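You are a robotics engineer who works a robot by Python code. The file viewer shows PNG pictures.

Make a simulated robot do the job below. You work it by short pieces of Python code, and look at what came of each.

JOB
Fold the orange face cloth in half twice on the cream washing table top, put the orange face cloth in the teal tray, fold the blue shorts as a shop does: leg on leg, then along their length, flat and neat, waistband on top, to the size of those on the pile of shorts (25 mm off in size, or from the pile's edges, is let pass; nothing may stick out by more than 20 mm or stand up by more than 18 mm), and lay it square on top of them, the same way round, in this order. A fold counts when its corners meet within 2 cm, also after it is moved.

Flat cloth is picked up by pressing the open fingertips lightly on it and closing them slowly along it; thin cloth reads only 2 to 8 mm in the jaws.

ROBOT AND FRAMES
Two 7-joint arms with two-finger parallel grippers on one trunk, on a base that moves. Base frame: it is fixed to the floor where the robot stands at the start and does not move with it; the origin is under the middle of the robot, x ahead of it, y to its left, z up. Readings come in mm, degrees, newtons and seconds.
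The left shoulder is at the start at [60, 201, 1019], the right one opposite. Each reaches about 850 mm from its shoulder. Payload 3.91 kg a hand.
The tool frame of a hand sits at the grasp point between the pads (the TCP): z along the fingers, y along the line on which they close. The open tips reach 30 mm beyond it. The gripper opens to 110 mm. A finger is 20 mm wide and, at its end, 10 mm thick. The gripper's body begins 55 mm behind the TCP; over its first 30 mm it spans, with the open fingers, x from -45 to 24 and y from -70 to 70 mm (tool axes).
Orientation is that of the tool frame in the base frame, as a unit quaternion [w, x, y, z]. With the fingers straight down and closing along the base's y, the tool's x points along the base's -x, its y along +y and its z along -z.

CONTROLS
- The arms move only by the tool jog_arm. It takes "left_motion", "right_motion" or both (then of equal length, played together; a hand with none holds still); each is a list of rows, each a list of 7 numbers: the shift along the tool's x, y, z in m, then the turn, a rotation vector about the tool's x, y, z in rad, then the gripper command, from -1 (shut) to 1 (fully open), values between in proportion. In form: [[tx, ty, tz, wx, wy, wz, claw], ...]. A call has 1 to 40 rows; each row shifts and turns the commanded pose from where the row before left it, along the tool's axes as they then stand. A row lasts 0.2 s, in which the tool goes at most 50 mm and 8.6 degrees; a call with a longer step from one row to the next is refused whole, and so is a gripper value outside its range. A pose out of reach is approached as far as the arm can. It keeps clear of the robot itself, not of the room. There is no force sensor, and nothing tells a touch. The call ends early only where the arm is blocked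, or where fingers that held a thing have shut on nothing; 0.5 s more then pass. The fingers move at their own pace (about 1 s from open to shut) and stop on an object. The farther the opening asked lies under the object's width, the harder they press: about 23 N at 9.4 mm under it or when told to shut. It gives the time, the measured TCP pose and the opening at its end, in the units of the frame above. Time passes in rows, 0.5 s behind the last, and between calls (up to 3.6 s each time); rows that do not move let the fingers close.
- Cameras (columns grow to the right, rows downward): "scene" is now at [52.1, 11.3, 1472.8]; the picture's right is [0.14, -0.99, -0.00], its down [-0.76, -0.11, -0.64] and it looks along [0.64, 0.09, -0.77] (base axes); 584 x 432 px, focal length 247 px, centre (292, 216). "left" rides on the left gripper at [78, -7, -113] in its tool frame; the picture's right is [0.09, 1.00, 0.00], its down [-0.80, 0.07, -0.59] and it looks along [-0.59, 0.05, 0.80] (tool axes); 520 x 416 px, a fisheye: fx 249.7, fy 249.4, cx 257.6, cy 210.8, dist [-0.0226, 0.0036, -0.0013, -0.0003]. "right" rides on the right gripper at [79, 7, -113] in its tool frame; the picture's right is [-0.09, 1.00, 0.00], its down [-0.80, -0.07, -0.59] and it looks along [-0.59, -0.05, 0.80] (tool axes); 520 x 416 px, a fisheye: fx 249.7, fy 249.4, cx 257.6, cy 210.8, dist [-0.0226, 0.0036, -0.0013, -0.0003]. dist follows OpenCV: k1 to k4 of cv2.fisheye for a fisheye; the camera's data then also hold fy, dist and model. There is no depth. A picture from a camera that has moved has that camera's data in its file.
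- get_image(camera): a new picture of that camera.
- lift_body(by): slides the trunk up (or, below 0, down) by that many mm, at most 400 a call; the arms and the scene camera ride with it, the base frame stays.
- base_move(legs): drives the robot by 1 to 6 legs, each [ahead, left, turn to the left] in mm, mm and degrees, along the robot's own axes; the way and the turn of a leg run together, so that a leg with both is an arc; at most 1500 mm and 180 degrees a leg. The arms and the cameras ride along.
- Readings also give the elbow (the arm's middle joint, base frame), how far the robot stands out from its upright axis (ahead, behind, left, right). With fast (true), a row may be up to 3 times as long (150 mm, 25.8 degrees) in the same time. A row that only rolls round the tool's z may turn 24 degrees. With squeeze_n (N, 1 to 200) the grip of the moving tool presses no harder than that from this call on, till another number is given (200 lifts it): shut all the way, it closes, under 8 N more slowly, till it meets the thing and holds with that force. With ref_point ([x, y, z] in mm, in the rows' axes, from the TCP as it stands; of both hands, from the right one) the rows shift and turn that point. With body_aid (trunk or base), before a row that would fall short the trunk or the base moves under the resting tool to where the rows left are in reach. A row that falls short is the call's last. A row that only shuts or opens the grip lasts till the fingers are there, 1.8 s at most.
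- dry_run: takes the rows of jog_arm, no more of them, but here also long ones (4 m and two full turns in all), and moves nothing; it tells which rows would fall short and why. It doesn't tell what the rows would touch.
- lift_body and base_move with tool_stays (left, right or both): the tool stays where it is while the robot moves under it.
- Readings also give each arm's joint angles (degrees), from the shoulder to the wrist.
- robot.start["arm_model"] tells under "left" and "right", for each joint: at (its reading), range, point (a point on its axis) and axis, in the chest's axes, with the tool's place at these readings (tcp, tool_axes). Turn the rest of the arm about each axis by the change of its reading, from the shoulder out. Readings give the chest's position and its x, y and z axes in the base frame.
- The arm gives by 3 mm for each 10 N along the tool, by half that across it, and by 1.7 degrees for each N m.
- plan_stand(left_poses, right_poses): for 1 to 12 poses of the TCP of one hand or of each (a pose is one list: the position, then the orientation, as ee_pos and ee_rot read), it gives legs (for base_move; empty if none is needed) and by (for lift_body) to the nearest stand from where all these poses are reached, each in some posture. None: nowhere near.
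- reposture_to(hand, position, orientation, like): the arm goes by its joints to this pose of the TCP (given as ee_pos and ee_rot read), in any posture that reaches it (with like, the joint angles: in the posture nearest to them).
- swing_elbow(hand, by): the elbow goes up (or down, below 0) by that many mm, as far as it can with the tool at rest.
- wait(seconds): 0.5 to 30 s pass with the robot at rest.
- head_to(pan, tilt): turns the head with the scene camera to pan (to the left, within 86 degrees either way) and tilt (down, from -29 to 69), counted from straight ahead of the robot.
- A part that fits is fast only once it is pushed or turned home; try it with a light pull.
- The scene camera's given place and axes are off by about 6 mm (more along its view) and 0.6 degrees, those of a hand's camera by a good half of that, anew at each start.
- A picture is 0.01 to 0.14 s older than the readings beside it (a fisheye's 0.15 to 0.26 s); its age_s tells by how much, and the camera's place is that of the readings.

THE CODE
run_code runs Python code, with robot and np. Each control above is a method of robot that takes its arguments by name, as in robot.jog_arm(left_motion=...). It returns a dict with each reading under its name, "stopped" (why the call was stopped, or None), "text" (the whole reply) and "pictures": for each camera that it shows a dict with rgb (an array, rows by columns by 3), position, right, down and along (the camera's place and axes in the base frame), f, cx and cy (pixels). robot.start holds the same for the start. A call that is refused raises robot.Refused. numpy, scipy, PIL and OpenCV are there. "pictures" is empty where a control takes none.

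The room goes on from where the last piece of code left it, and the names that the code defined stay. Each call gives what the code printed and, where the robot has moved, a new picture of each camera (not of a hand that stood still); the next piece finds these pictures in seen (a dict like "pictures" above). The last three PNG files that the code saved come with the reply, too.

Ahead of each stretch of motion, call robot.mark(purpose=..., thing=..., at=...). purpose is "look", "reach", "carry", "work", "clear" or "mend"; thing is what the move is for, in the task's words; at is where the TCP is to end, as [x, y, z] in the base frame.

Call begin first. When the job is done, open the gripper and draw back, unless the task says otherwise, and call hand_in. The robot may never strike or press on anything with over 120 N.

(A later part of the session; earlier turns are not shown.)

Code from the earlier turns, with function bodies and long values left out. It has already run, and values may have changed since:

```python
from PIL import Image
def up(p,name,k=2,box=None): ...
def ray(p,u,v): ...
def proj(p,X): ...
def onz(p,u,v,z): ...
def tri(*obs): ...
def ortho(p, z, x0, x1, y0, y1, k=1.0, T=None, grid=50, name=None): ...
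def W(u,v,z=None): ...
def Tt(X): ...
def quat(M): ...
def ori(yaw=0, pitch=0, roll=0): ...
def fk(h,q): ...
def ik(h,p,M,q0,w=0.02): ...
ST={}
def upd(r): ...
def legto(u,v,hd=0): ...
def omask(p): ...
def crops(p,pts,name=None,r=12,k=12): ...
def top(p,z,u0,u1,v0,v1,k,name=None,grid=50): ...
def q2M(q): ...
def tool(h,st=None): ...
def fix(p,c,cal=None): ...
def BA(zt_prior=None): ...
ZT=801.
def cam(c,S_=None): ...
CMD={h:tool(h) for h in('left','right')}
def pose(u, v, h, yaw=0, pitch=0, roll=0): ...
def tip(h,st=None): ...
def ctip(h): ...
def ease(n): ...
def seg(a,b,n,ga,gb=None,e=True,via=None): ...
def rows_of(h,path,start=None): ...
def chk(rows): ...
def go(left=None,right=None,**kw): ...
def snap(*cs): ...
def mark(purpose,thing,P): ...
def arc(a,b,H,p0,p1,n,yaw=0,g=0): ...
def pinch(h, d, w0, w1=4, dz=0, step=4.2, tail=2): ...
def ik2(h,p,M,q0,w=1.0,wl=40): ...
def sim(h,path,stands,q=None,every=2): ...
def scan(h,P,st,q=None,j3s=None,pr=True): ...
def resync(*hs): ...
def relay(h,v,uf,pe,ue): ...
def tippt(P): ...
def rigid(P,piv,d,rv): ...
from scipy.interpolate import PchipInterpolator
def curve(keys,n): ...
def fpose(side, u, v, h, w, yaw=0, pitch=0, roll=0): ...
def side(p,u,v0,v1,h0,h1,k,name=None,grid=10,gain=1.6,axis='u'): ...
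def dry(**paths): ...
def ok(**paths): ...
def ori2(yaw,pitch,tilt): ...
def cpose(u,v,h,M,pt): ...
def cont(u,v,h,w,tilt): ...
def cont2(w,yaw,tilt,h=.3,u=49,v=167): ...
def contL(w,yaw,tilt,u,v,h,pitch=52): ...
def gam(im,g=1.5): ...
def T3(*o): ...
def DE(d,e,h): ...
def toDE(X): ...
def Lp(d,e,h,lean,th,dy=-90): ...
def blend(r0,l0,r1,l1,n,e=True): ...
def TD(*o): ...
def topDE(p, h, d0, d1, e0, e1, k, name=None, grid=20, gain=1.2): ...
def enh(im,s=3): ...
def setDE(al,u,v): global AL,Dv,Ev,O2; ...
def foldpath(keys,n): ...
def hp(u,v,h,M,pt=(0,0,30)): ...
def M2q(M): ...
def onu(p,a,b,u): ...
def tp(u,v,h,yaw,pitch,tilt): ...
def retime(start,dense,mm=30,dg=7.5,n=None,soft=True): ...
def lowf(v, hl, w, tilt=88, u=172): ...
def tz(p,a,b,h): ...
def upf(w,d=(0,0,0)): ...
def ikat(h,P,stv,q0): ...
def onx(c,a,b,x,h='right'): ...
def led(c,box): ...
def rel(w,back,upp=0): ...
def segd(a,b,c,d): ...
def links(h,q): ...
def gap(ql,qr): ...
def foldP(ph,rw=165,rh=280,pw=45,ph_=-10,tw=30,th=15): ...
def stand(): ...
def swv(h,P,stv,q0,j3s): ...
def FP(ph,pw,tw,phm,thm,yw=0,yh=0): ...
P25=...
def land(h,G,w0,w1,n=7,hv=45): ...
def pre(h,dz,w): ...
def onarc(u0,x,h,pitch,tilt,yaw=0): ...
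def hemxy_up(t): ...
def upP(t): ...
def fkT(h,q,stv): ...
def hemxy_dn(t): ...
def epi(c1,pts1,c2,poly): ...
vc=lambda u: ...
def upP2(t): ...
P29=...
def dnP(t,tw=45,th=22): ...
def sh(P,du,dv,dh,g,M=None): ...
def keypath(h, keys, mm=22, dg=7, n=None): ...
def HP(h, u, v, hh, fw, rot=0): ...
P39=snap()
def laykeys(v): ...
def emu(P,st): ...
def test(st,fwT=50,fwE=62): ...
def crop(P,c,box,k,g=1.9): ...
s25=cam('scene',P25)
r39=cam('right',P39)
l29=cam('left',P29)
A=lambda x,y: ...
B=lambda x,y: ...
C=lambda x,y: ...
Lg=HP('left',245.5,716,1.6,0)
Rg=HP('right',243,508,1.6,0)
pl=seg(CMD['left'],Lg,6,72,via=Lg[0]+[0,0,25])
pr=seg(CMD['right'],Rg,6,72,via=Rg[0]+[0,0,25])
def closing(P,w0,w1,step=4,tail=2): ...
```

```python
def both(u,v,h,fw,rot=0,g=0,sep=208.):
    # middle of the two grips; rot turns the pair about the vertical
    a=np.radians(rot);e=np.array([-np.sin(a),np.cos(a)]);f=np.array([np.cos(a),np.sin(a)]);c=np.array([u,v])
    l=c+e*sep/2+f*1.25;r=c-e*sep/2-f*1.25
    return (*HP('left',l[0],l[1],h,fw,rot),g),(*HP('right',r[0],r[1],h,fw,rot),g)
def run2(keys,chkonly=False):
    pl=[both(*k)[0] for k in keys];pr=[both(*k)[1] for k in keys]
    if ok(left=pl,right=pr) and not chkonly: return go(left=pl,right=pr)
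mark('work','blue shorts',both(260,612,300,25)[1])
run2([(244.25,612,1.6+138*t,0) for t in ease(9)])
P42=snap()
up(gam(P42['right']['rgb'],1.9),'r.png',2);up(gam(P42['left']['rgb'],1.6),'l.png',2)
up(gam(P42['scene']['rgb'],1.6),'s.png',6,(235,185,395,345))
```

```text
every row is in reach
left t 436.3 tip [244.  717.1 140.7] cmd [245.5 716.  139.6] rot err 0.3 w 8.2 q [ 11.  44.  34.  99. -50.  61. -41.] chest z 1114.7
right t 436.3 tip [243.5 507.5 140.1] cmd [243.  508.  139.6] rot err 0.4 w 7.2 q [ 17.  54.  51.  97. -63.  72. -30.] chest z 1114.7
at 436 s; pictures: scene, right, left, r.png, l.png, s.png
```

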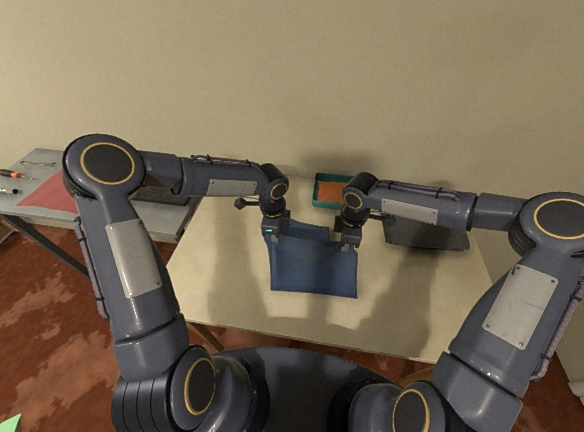

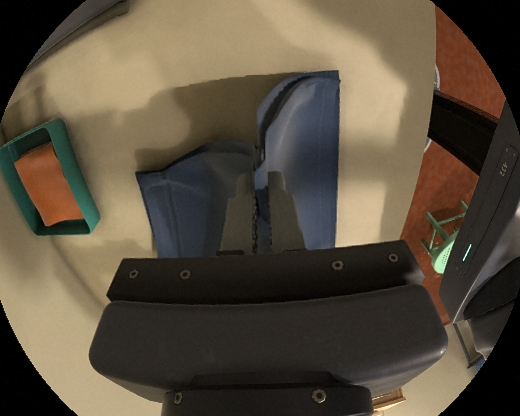

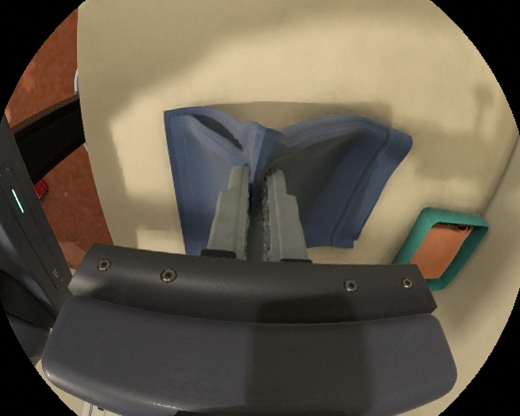

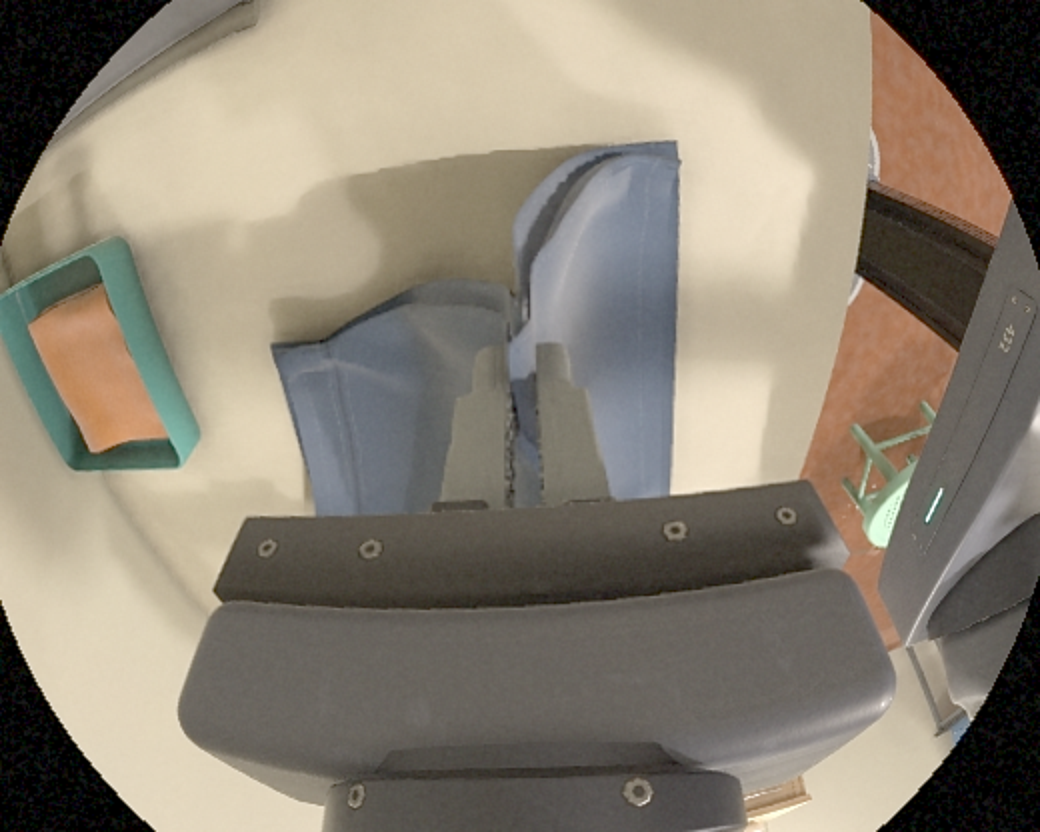

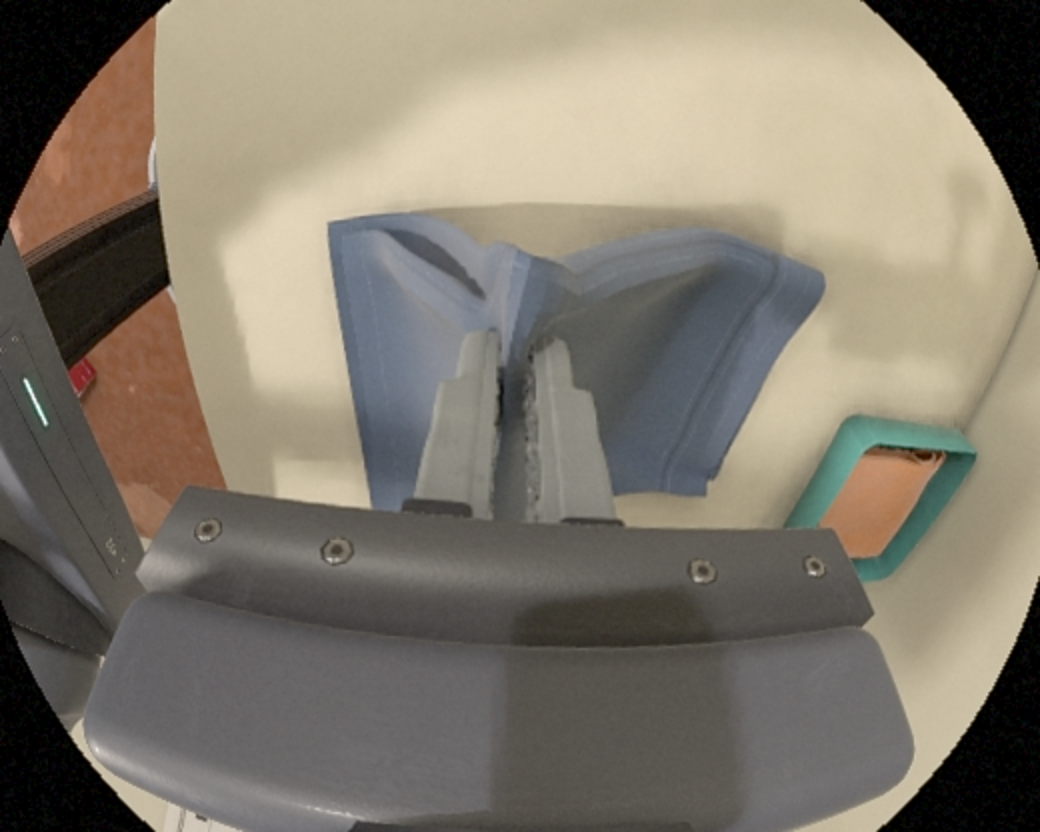

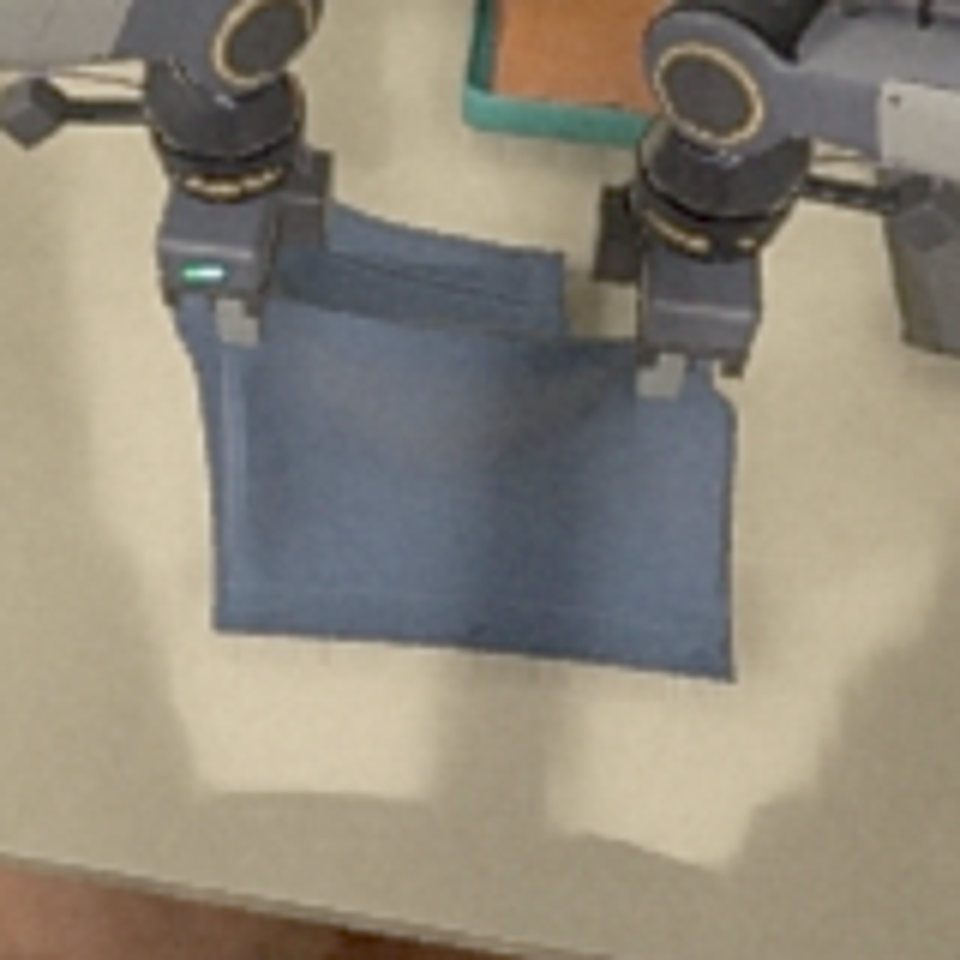

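```python
r=run2([(244.25+10*t,612,139.6+160*t,12*t*t) for t in ease(9)])
P43=snap()
up(gam(P43['right']['rgb'],1.9),'r.png',2);up(gam(P43['left']['rgb'],1.6),'l.png',2)
up(gam(P43['scene']['rgb'],1.6),'s.png',6,(235,165,395,325))
```

```text
every row is in reach
left t 438.8 tip [253.8 717.3 299.8] cmd [255.5 716.  299.6] rot err 0.4 w 8.0 q [  9.  26.  42.  96. -43.  70. -45.] chest z 1114.8
right t 438.8 tip [254.1 507.7 300.1] cmd [253.  508.  299.6] rot err 0.4 w 7.2 q [ 16.  37.  62.  94. -56.  80. -33.] chest z 1114.8
at 440 s; pictures: scene, right, left, r.png, l.png, s.png
```

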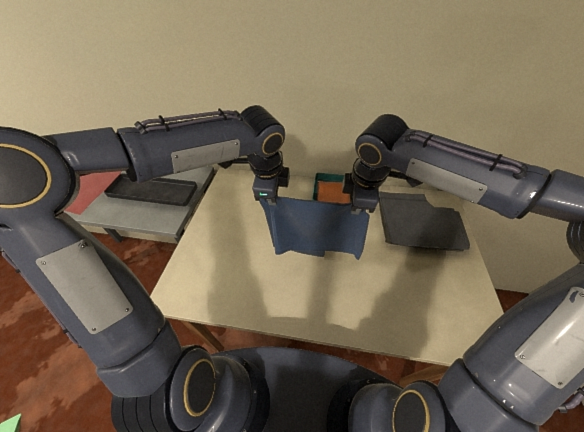

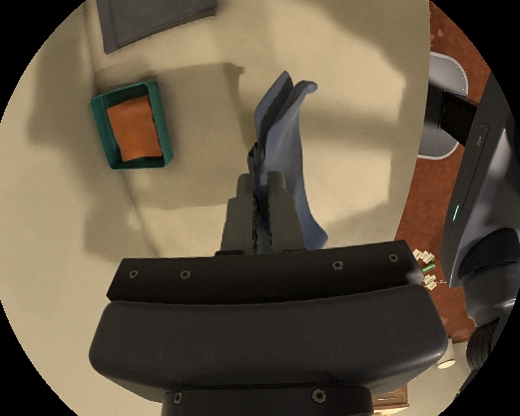

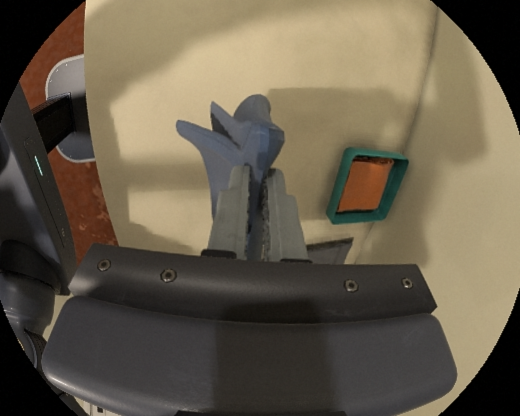

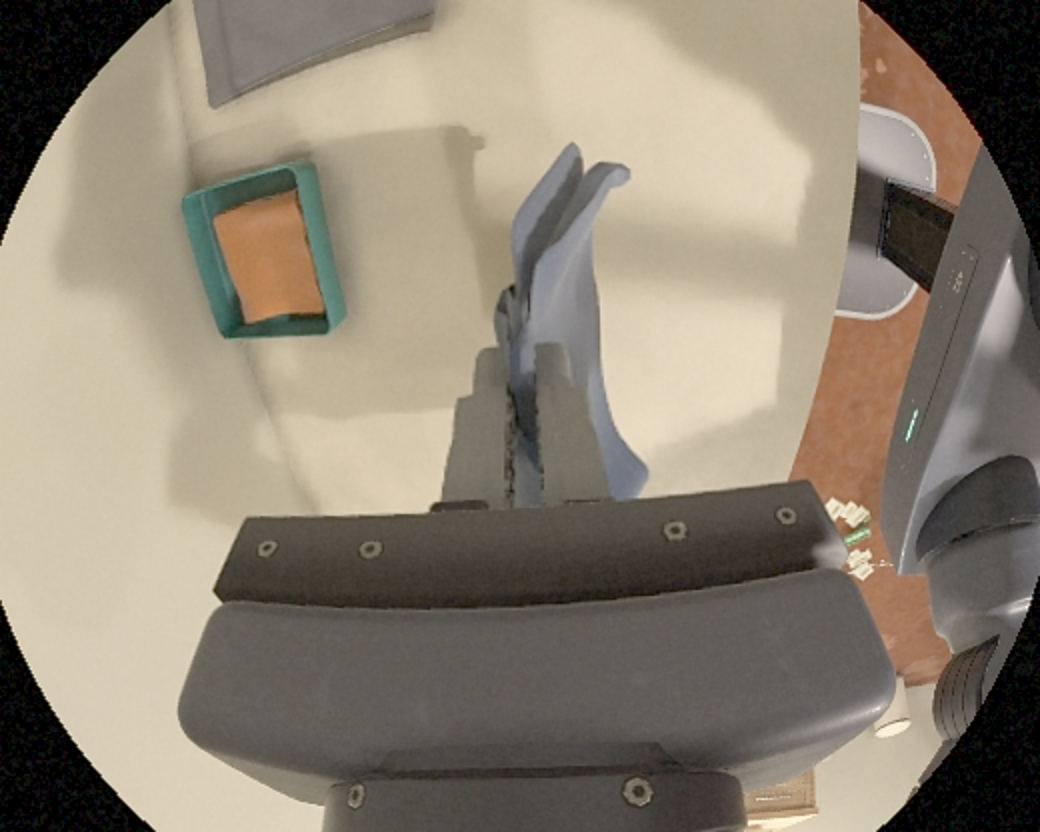

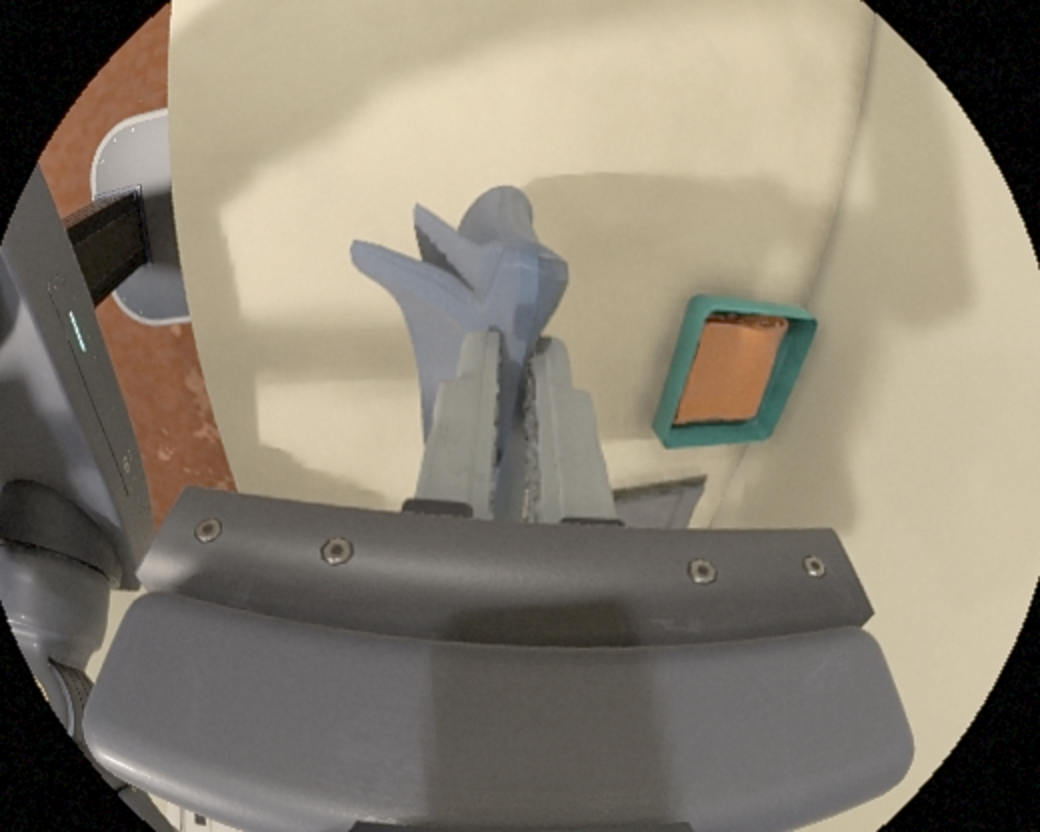

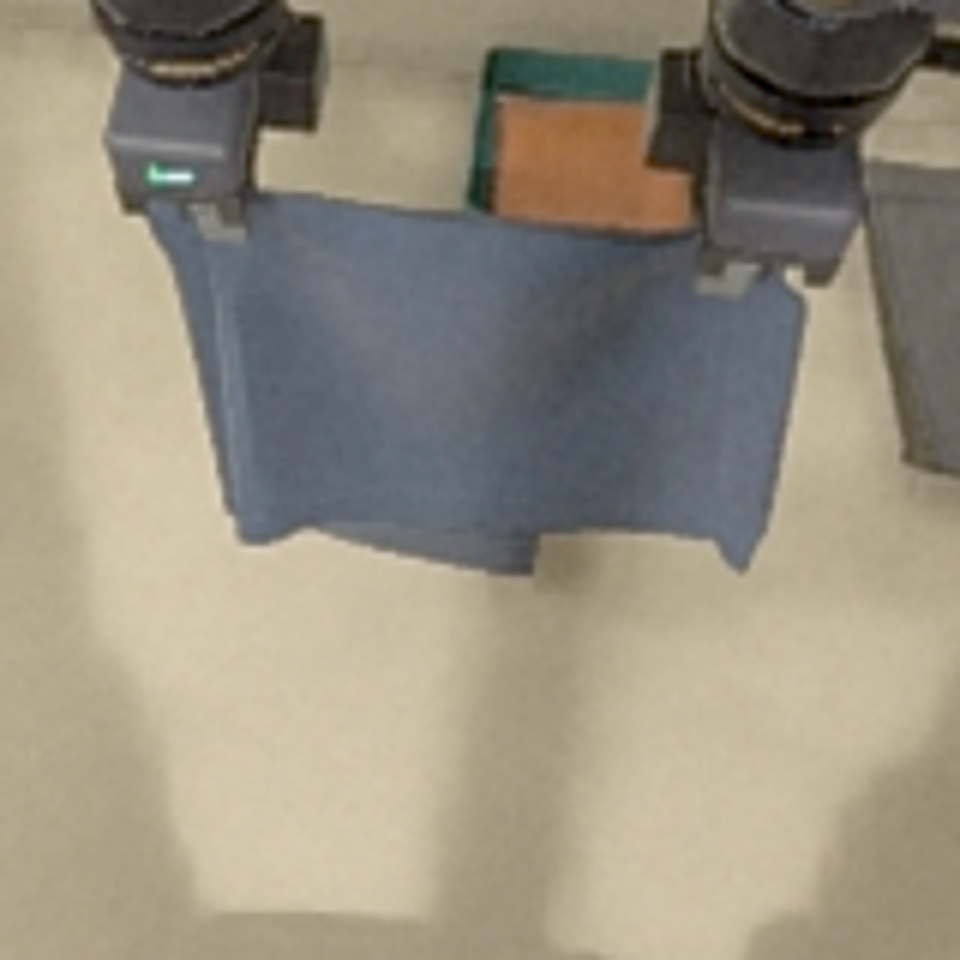

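```python
s0=stand();c0=(Tt(tippt(CMD['left']))+Tt(tippt(CMD['right'])))/2
mark('carry','blue shorts',both(400,190,40,60,5)[1])
r=upd(robot.base_move(legs=[legto(-170,348,0)]))
resync();print(r['stopped'],r['t'],stand(),tip('left'),tip('right'),ST['left_gripper_width'],ST['right_gripper_width'])
P44=snap()
up(gam(P44['right']['rgb'],1.9),'r.png',2);up(gam(P44['left']['rgb'],1.6),'l.png',2)
up(gam(P44['scene']['rgb'],1.6),'s.png',6,(235,165,395,325))
```

```text
None 442.1 [-169.8  348.6 1114.8   -0.3] [315.  465.4 299.8] [313.5 255.7 299.6] 8.0 7.2
at 443 s; pictures: scene, right, left, r.png, l.png, s.png
```

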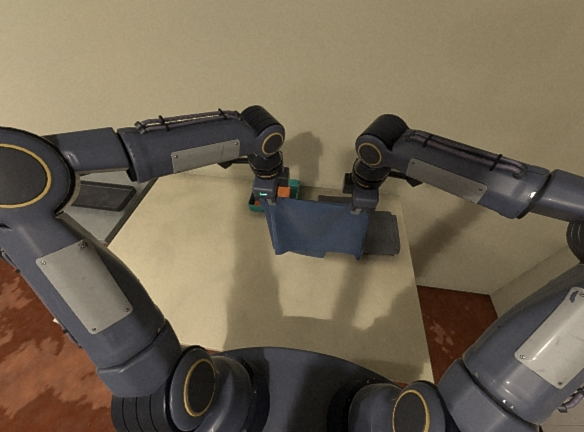

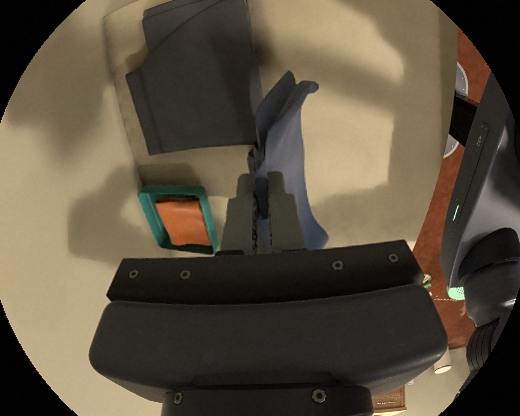

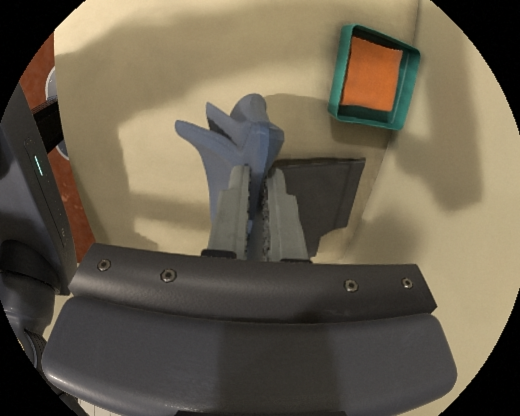

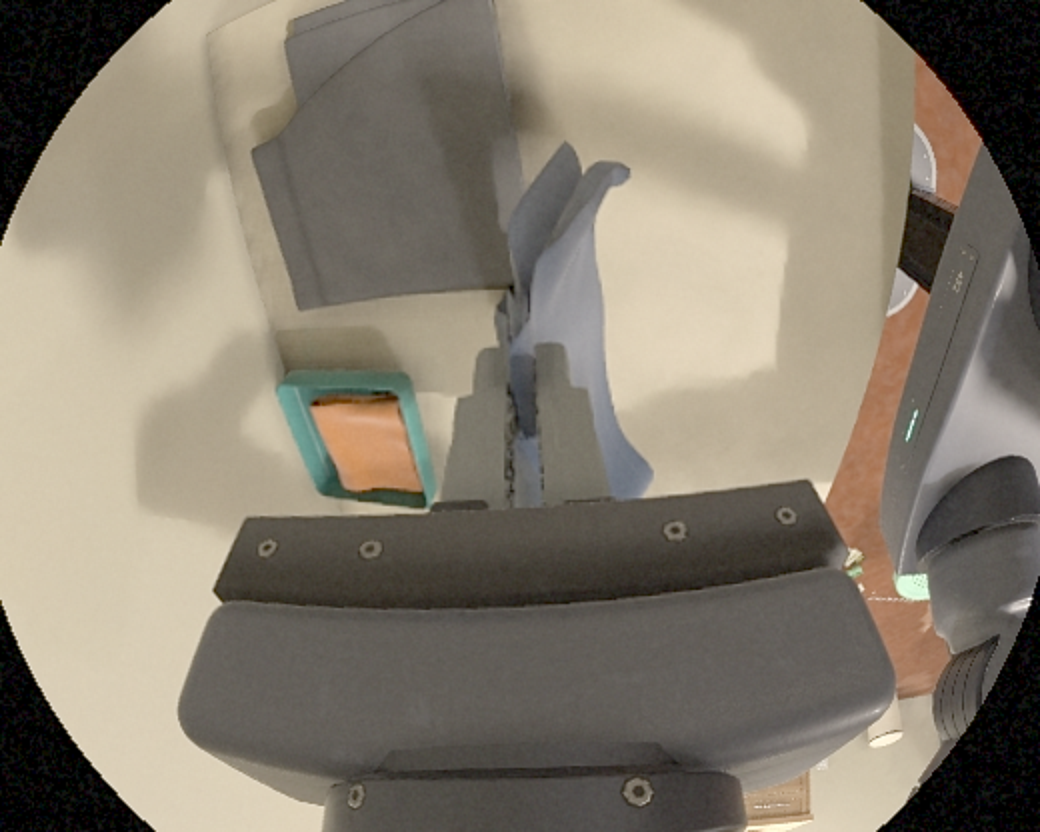

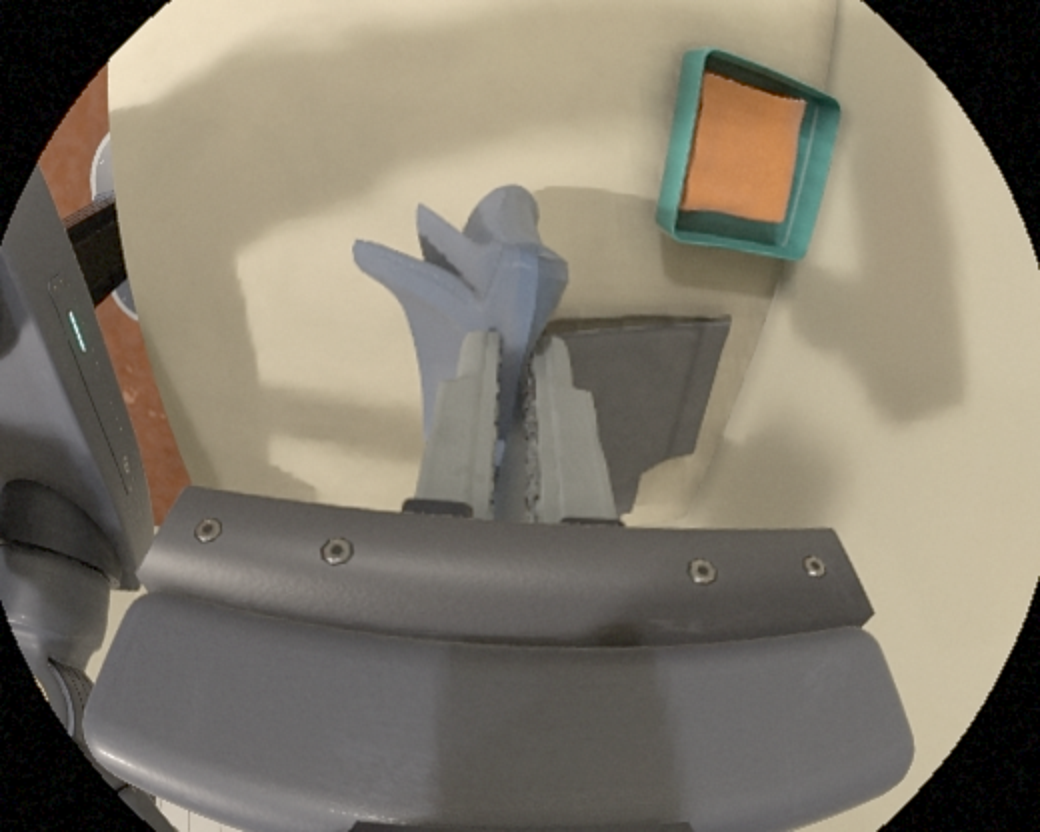

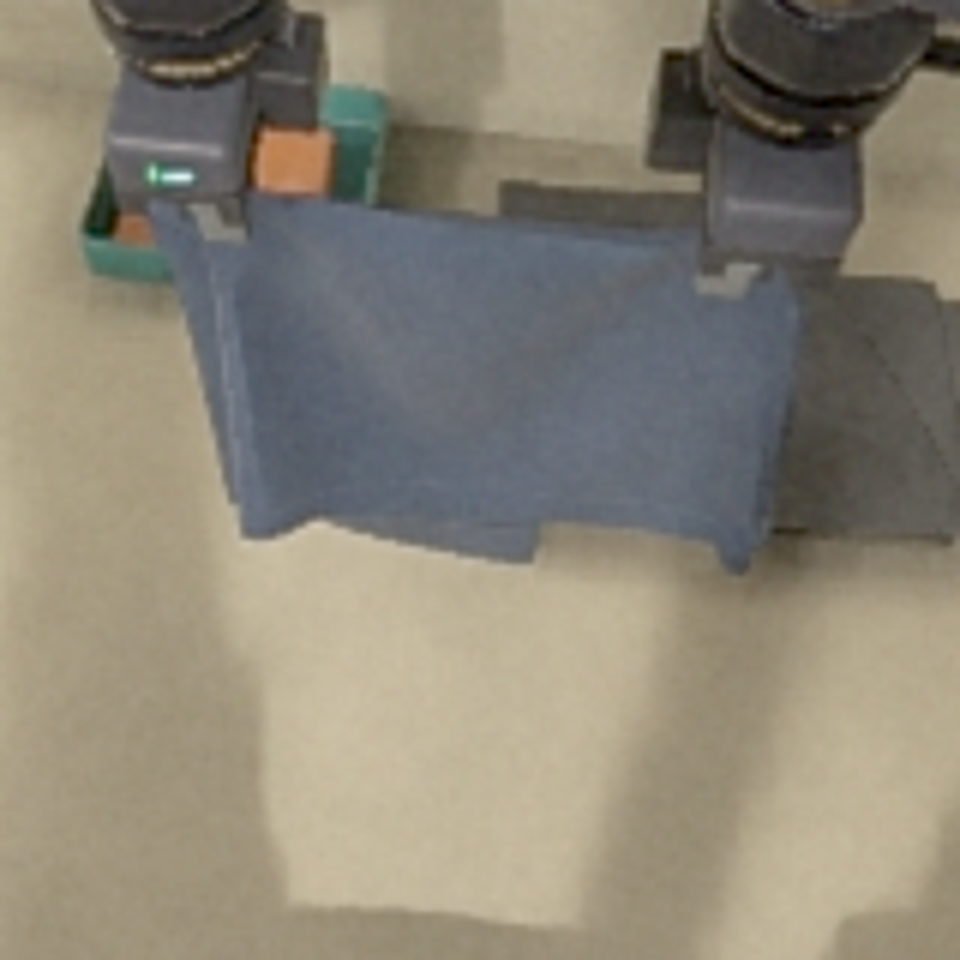

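```python
cl,cr,cs=cam('left',P44),cam('right',P44),cam('scene',P44)
Lp=lambda x,y:(cl,x/2,y/2);Rp=lambda x,y:(cr,x/2,y/2);Sp=lambda x,y:(cs,235+x/6,165+y/6)
print('pile waist left',T3(Lp(731,317),Rp(298,310),Sp(500,183)),'waist right',T3(Lp(694,454),Rp(252,150)),'notch',T3(Lp(640,474),Rp(297,106)),'hem',T3(Rp(285,42),Sp(933,283)))
print('blue: outer hem near leg',T3(Rp(628,176),Sp(738,570)),'inner hem near leg',T3(Lp(355,244),Rp(652,470),Sp(250,538)),'waist outer',T3(Rp(499,308),Sp(535,560)),'waist fold',T3(Lp(510,187),Sp(300,510)))
Image.fromarray(gam(np.hstack([top(cr,ZT+19,340,700,0,400,2.2,grid=20),top(cs,ZT+19,340,700,0,400,2.2,grid=20)]),1.9)).save('t.png')
```

```text
pile waist left (array([636.2, 347.5,  13.5]), [2.8, 2.5, 2.4]) waist right (array([638.3, 158.3,  24.9]), [0.3, 0.3]) notch (array([570.5, 128.3,  22.2]), [2.7, 2.7]) hem (array([571.7,  56.9,  26.9]), [2.5, 2.5])
blue: outer hem near leg (array([277.9, 214.8, 122.4]), [3.9, 3.9]) inner hem near leg (array([255.3, 452.3, 127.6]), [2.5, 1.9, 2.0]) waist outer (array([361.9, 322.9,  33.2]), [40.1, 40.1]) waist fold (array([387.2, 453.9, -54. ]), [2.2, 2.2])
at 443 s; pictures: t.png
```

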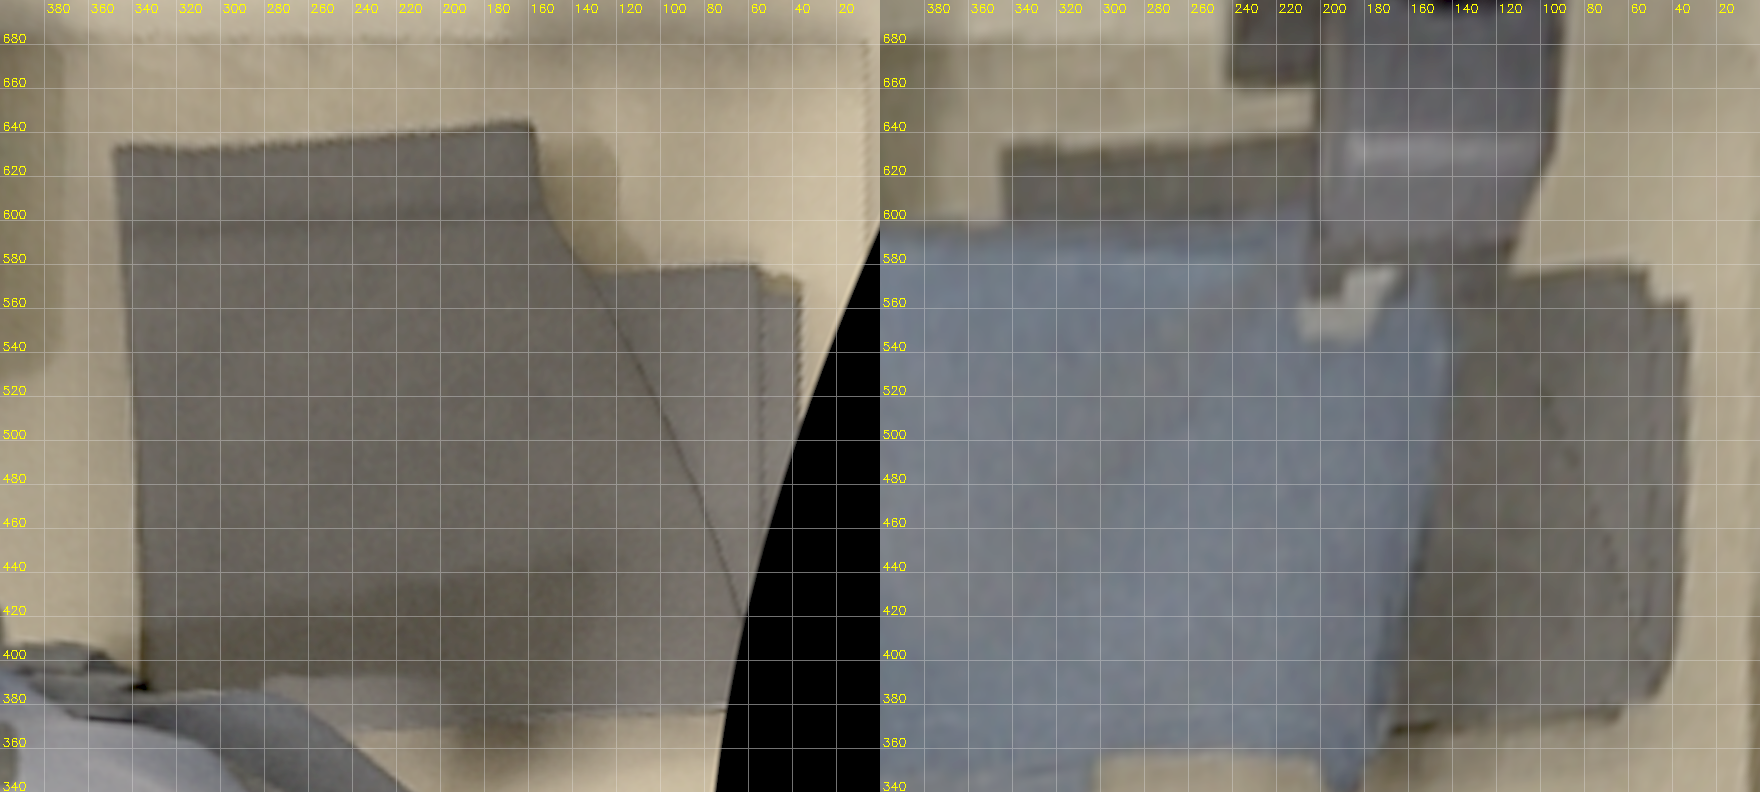

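```python
PA=3.3;pf=np.array([np.cos(np.radians(PA)),np.sin(np.radians(PA))]);pe=np.array([-pf[1],pf[0]]);PO=np.array([632.,347.])
def lay(x,h,fw,y=-137,g=0,sep=210.):
    c=PO-x*pf+y*pe;return (c[0],c[1],h,fw,PA,g,sep)
KL=np.array([(0,-8,285,48),(.1,-8,248,49),(.2,8,222,50),(.35,42,188,52),(.5,88,152,55),(.65,140,112,58),(.8,190,74,61),(.92,220,50,63),(1,232,39,64)])
fL=PchipInterpolator(KL[:,0],KL[:,1:])
sC=stand();print(sC)
app=[(314+(lay(-8,285,48)[0]-314)*t,360+(lay(-8,285,48)[1]-360)*t,300-15*t,12+36*t,PA*t,0,209) for t in ease(12)]
dn=[lay(*fL(t)) for t in np.linspace(0,1,16)[1:]]
for i,h in enumerate(('left','right')):
    q=np.array(ST[h+'_joint angles']);print(h,q.round())
    for j,k in enumerate(app+dn):
        q,e=ikat(h,both(*k)[i],sC,q)
        if j%3==2:print('  ',j,'e %.0f'%e,q.round(),(fk(h,q)[2][3]+sC[:3]-[0,0,ZT]).round())
run2(app+dn,True)
```

```text
[-169.8  348.6 1114.8   -0.3]
left [  9.  26.  42.  96. -43.  70. -45.]
   2 e 0 [  2.  35.  38.  86. -53.  67. -41.] [ 84. 651. 571.]
   5 e 0 [ -7.  48.  32.  70. -64.  62. -37.] [136. 601. 538.]
   8 e 0 [-14.  62.  28.  48. -72.  57. -39.] [179. 534. 487.]
   11 e 0 [-21.  79.  27.  19. -74.  55. -49.] [198. 462. 417.]
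   14 e 0 [-17.  75.  20.  39. -82.  46. -29.] [200. 488. 431.]
   17 e 0 [-19.  70.  12.  61. -97.  40.  -1.] [188. 493. 460.]
   20 e 0 [ -23.   69.    6.   80. -119.   44.   31.] [180. 477. 470.]
   23 e 0 [ -31.   74.   -2.   92. -130.   53.   56.] [168. 428. 461.]
   26 e 0 [ -41.   81.  -11.   96. -130.   56.   73.] [140. 363. 441.]
right [ 16.  37.  62.  94. -56.  80. -33.]
   2 e 0 [ 17.  39.  57.  87. -63.  73. -41.] [ 94.  -2. 538.]
   5 e 0 [ 19.  46.  54.  76. -72.  64. -50.] [117.  -8. 509.]
   8 e 0 [ 19.  55.  52.  60. -77.  53. -61.] [151.  -4. 465.]
   11 e 0 [ 17.  64.  53.  42. -78.  47. -73.] [180.  15. 423.]
   14 e 0 [ 22.  64.  48.  56. -86.  36. -60.] [169. -12. 415.]
   17 e 0 [  29.   60.   44.   75. -109.   28.  -32.] [144. -45. 424.]
   20 e 0 [  47.   70.   59.   93. -143.   38.  -15.] [ 106. -110.  346.]
   23 e 0 [  67.   99.   79.  107. -162.   50.  -37.] [  20. -122.  157.]
   26 e 14 [  79.  117.   84.  111. -163.   48.  -58.] [-56. -78.  69.]
every row is in reach
at 445 s; pictures: scene
```

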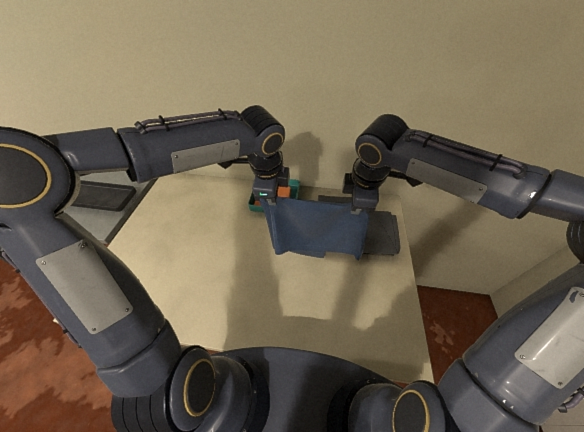

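```python
E=lay(8,288,46)
app=[(314.3+(E[0]-314.3)*t,360.5+(E[1]-360.5)*(1-(1-t)**1.4),300-12*t,12+34*t,-0.8+(PA+.8)*t,0,209+t) for t in ease(15)]
run2(app)
r=upd(robot.swing_elbow(hand='right',by=150))
print(r['stopped'],r['t'],np.round(ST['right_joint angles']),tip('right'),ST['right_gripper_width'],Tt(np.array(ST['right_elbow']))-[0,0,ZT])
P45=snap()
up(gam(P45['right']['rgb'],1.9),'r.png',2);up(gam(P45['left']['rgb'],1.6),'l.png',2)
up(gam(P45['scene']['rgb'],1.6),'s.png',6,(265,125,425,285))
```

```text
every row is in reach
left t 448.9 tip [627.2 314.9 287.8] cmd [627.1 314.7 288. ] rot err 0.2 w 7.5 q [-19.  73.  26.  30. -74.  56. -43.] chest z 1115.3
right t 448.9 tip [636.2 104.8 288.7] cmd [636.7 104.9 288. ] rot err 0.2 w 6.5 q [ 19.  61.  55.  49. -80.  49. -69.] chest z 1115.3
None 450.8 [ -2.  52.  -2.  49. -19.  33. -90.] [636.3 105.2 288.7] 6.5 [156.7  79.6 511. ]
at 452 s; pictures: scene, right, left, r.png, l.png, s.png
```

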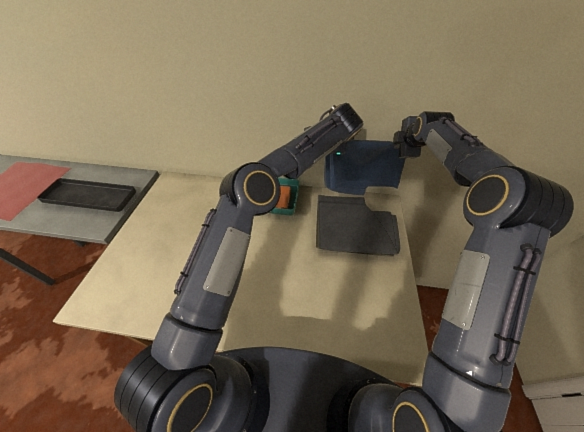

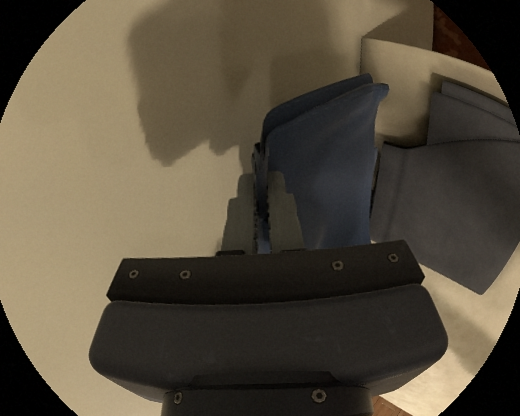

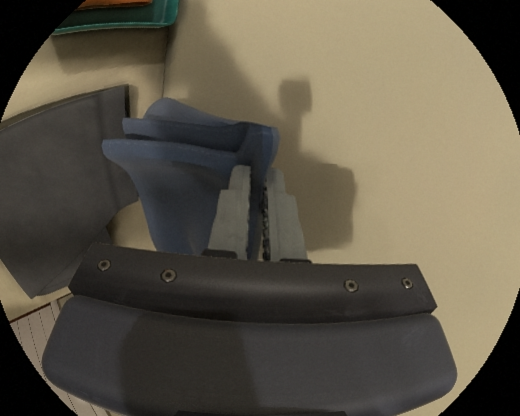

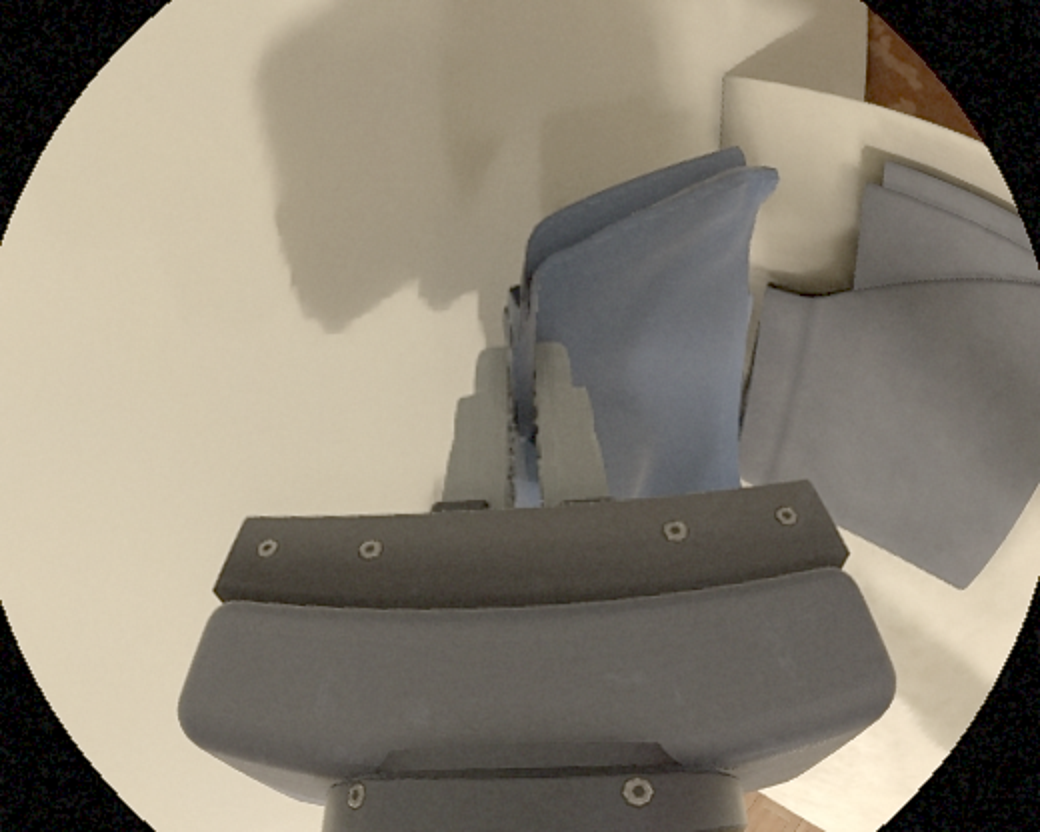

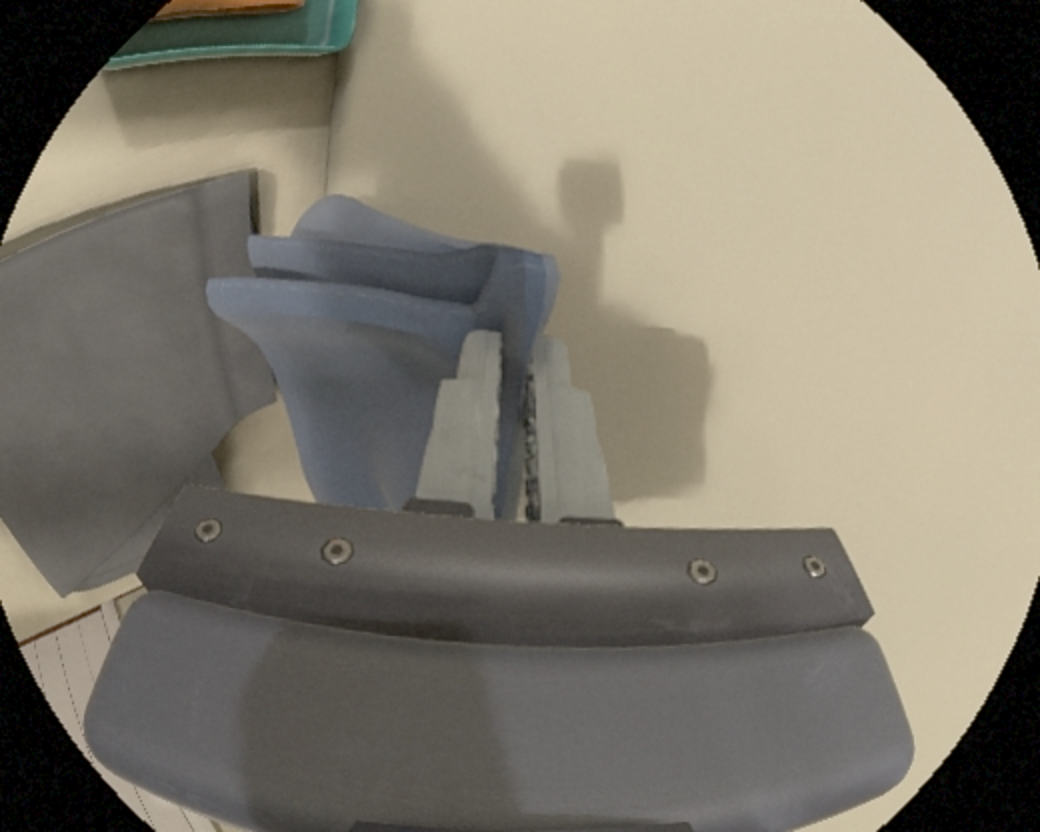

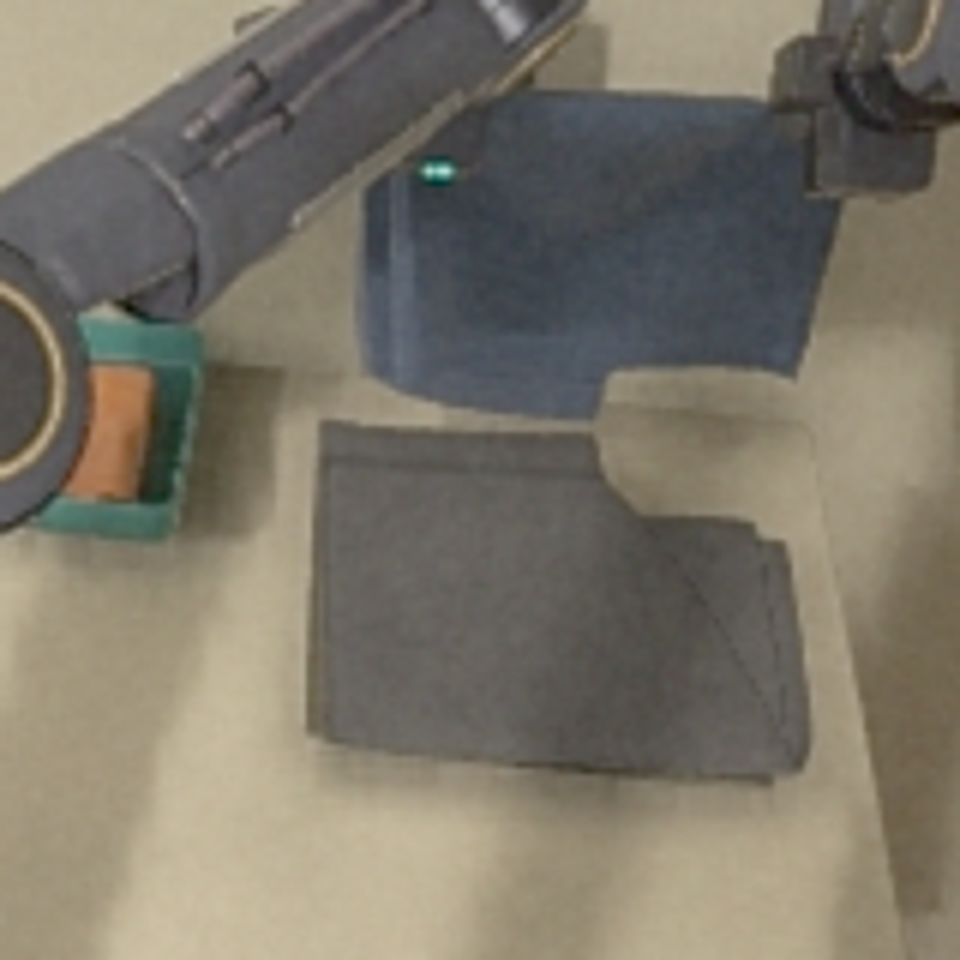

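```python
cl,cr,cs=cam('left',P45),cam('right',P45),cam('scene',P45)
Lp=lambda x,y:(cl,x/2,y/2);Rp=lambda x,y:(cr,x/2,y/2);Sp=lambda x,y:(cs,265+x/6,125+y/6)
print('waist outer',T3(Rp(762,322),Sp(592,418)),'waist fold',T3(Lp(325,200),Sp(365,360)))
print('outer hem',T3(Rp(778,172),Sp(795,378)),'inner hem',T3(Lp(208,285),Sp(402,362)))
print('pile',T3(Lp(250,171),Sp(323,422)),T3(Rp(768,286),Sp(593,434),Lp(276,400)),T3(Rp(868,184),Sp(754,522)),T3(Rp(885,162),Sp(785,543)),T3(Rp(962,589),Sp(328,742)),T3(Lp(64,596),Sp(803,772)))
dn=[lay(*fL(t)) for t in np.linspace(0,1,20)[1:]]+[lay(300,50,64)]
run2(dn,True)
for j3 in(None,-15,-25):
    q=np.array(ST['right_joint angles'])
    if j3: q=scan('right',CMD['right'],sC,q,[j3],pr=False)[0][1]
    print(j3,q.round())
    for j,k in enumerate(dn):
        q,e=ikat('right',both(*k)[1],sC,q)
        if j%2==1:print('  ',j,'e %.0f'%e,q.round(),(fk('right',q)[2][3]+sC[:3]-[0,0,ZT]).round())
```

```text
waist outer (array([626.6, 165.6,  57.2]), [3.5, 3.5]) waist fold (array([690.1, 317.8,  27.8]), [1.1, 1.1])
outer hem (array([616.3,  50.8, 115.7]), [0.6, 0.6]) inner hem (array([573.3, 302.9, 134.6]), [3.6, 3.6])
pile (array([633.3, 344.7,  17.2]), [2.2, 2.2]) (array([640.7, 154.7,  22. ]), [1.1, 1.8, 1.4]) (array([577.3,  52.5,  20.8]), [1.1, 1.1]) (array([567.4,  32.8,  14.7]), [2.2, 2.2]) (array([365.5, 324.1,  24.6]), [3.0, 3.0]) (array([381. ,  48.1,  21.9]), [1.7, 1.7])
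every row is in reach
None [ -2.  52.  -2.  49. -19.  33. -90.]
   1 e 0 [  1.  58.  -2.  47. -19.  26. -91.] [176.  82. 481.]
   3 e 0 [  1.  56.  -4.  57. -19.  17. -89.] [169.  78. 490.]
   5 e 0 [  0.  54.  -7.  67. -19.   8. -87.] [161.  77. 501.]
   7 e 0 [ -1.  52. -11.  77. -18.  -3. -86.] [155.  80. 511.]
   9 e 0 [ -2.  51. -15.  87. -17. -15. -87.] [153.  83. 515.]
   11 e 0 [ -1.  52. -17.  96. -15. -27. -89.] [155.  82. 511.]
   13 e 0 [  0.  54. -18. 103. -15. -39. -90.] [163.  78. 499.]
   15 e 0 [  3.  57. -18. 108. -15. -50. -92.] [173.  73. 481.]
   17 e 0 [  5.  61. -18. 111. -16. -58. -93.] [182.  68. 462.]
   19 e 0 [  8.  60. -20. 125. -18. -72. -95.] [178.  53. 461.]
-15 [ -6.  55. -15.  46.  -1.  34. -99.]
   1 e 0 [  -4.   59.  -13.   47.   -1.   25. -100.] [177. 104. 486.]
   3 e 0 [  -3.   56.  -13.   57.   -1.   17. -101.] [170.  97. 495.]
   5 e 0 [  -2.   54.  -11.   67.   -2.    8. -102.] [162.  88. 504.]
   7 e 0 [   0.   52.  -10.   77.   -3.   -3. -103.] [155.  75. 510.]
   9 e 0 [   3.   51.   -8.   87.   -6.  -14. -103.] [150.  62. 511.]
   11 e 0 [   6.   51.   -7.   96.   -8.  -26. -102.] [150.  50. 505.]
   13 e 0 [   9.   53.   -7.  103.  -11.  -37. -102.] [155.  40. 492.]
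   15 e 0 [  11.   56.   -7.  108.  -13.  -48. -102.] [163.  31. 474.]
   17 e 0 [  13.   59.   -8.  111.  -15.  -56. -102.] [171.  25. 455.]
   19 e 0 [  17.   58.  -10.  125.  -19.  -69. -104.] [162.   8. 456.]
-25 [ -10.   56.  -25.   46.   11.   34. -105.]
   1 e 0 [  -7.   60.  -22.   47.   12.   26. -107.] [178. 121. 487.]
   3 e 0 [  -6.   57.  -19.   57.   12.   17. -110.] [171. 111. 497.]
   5 e 0 [  -3.   54.  -14.   67.   10.    8. -112.] [163.  95. 505.]
   7 e 0 [   1.   52.   -9.   77.    7.   -3. -113.] [155.  73. 509.]
   9 e 0 [   5.   51.   -4.   87.    1.  -14. -112.] [148.  50. 508.]
   11 e 0 [  10.   51.   -1.   96.   -4.  -25. -110.] [147.  33. 500.]
   13 e 0 [  13.   53.   -1.  103.   -9.  -37. -108.] [150.  20. 487.]
   15 e 0 [  16.   56.   -2.  108.  -12.  -47. -107.] [157.  11. 468.]
   17 e 0 [  18.   59.   -3.  111.  -15.  -55. -107.] [164.   4. 449.]
   19 e 0 [  21.   57.   -5.  125.  -19.  -67. -109.] [153. -13. 451.]
at 452 s; pictures: scene
```

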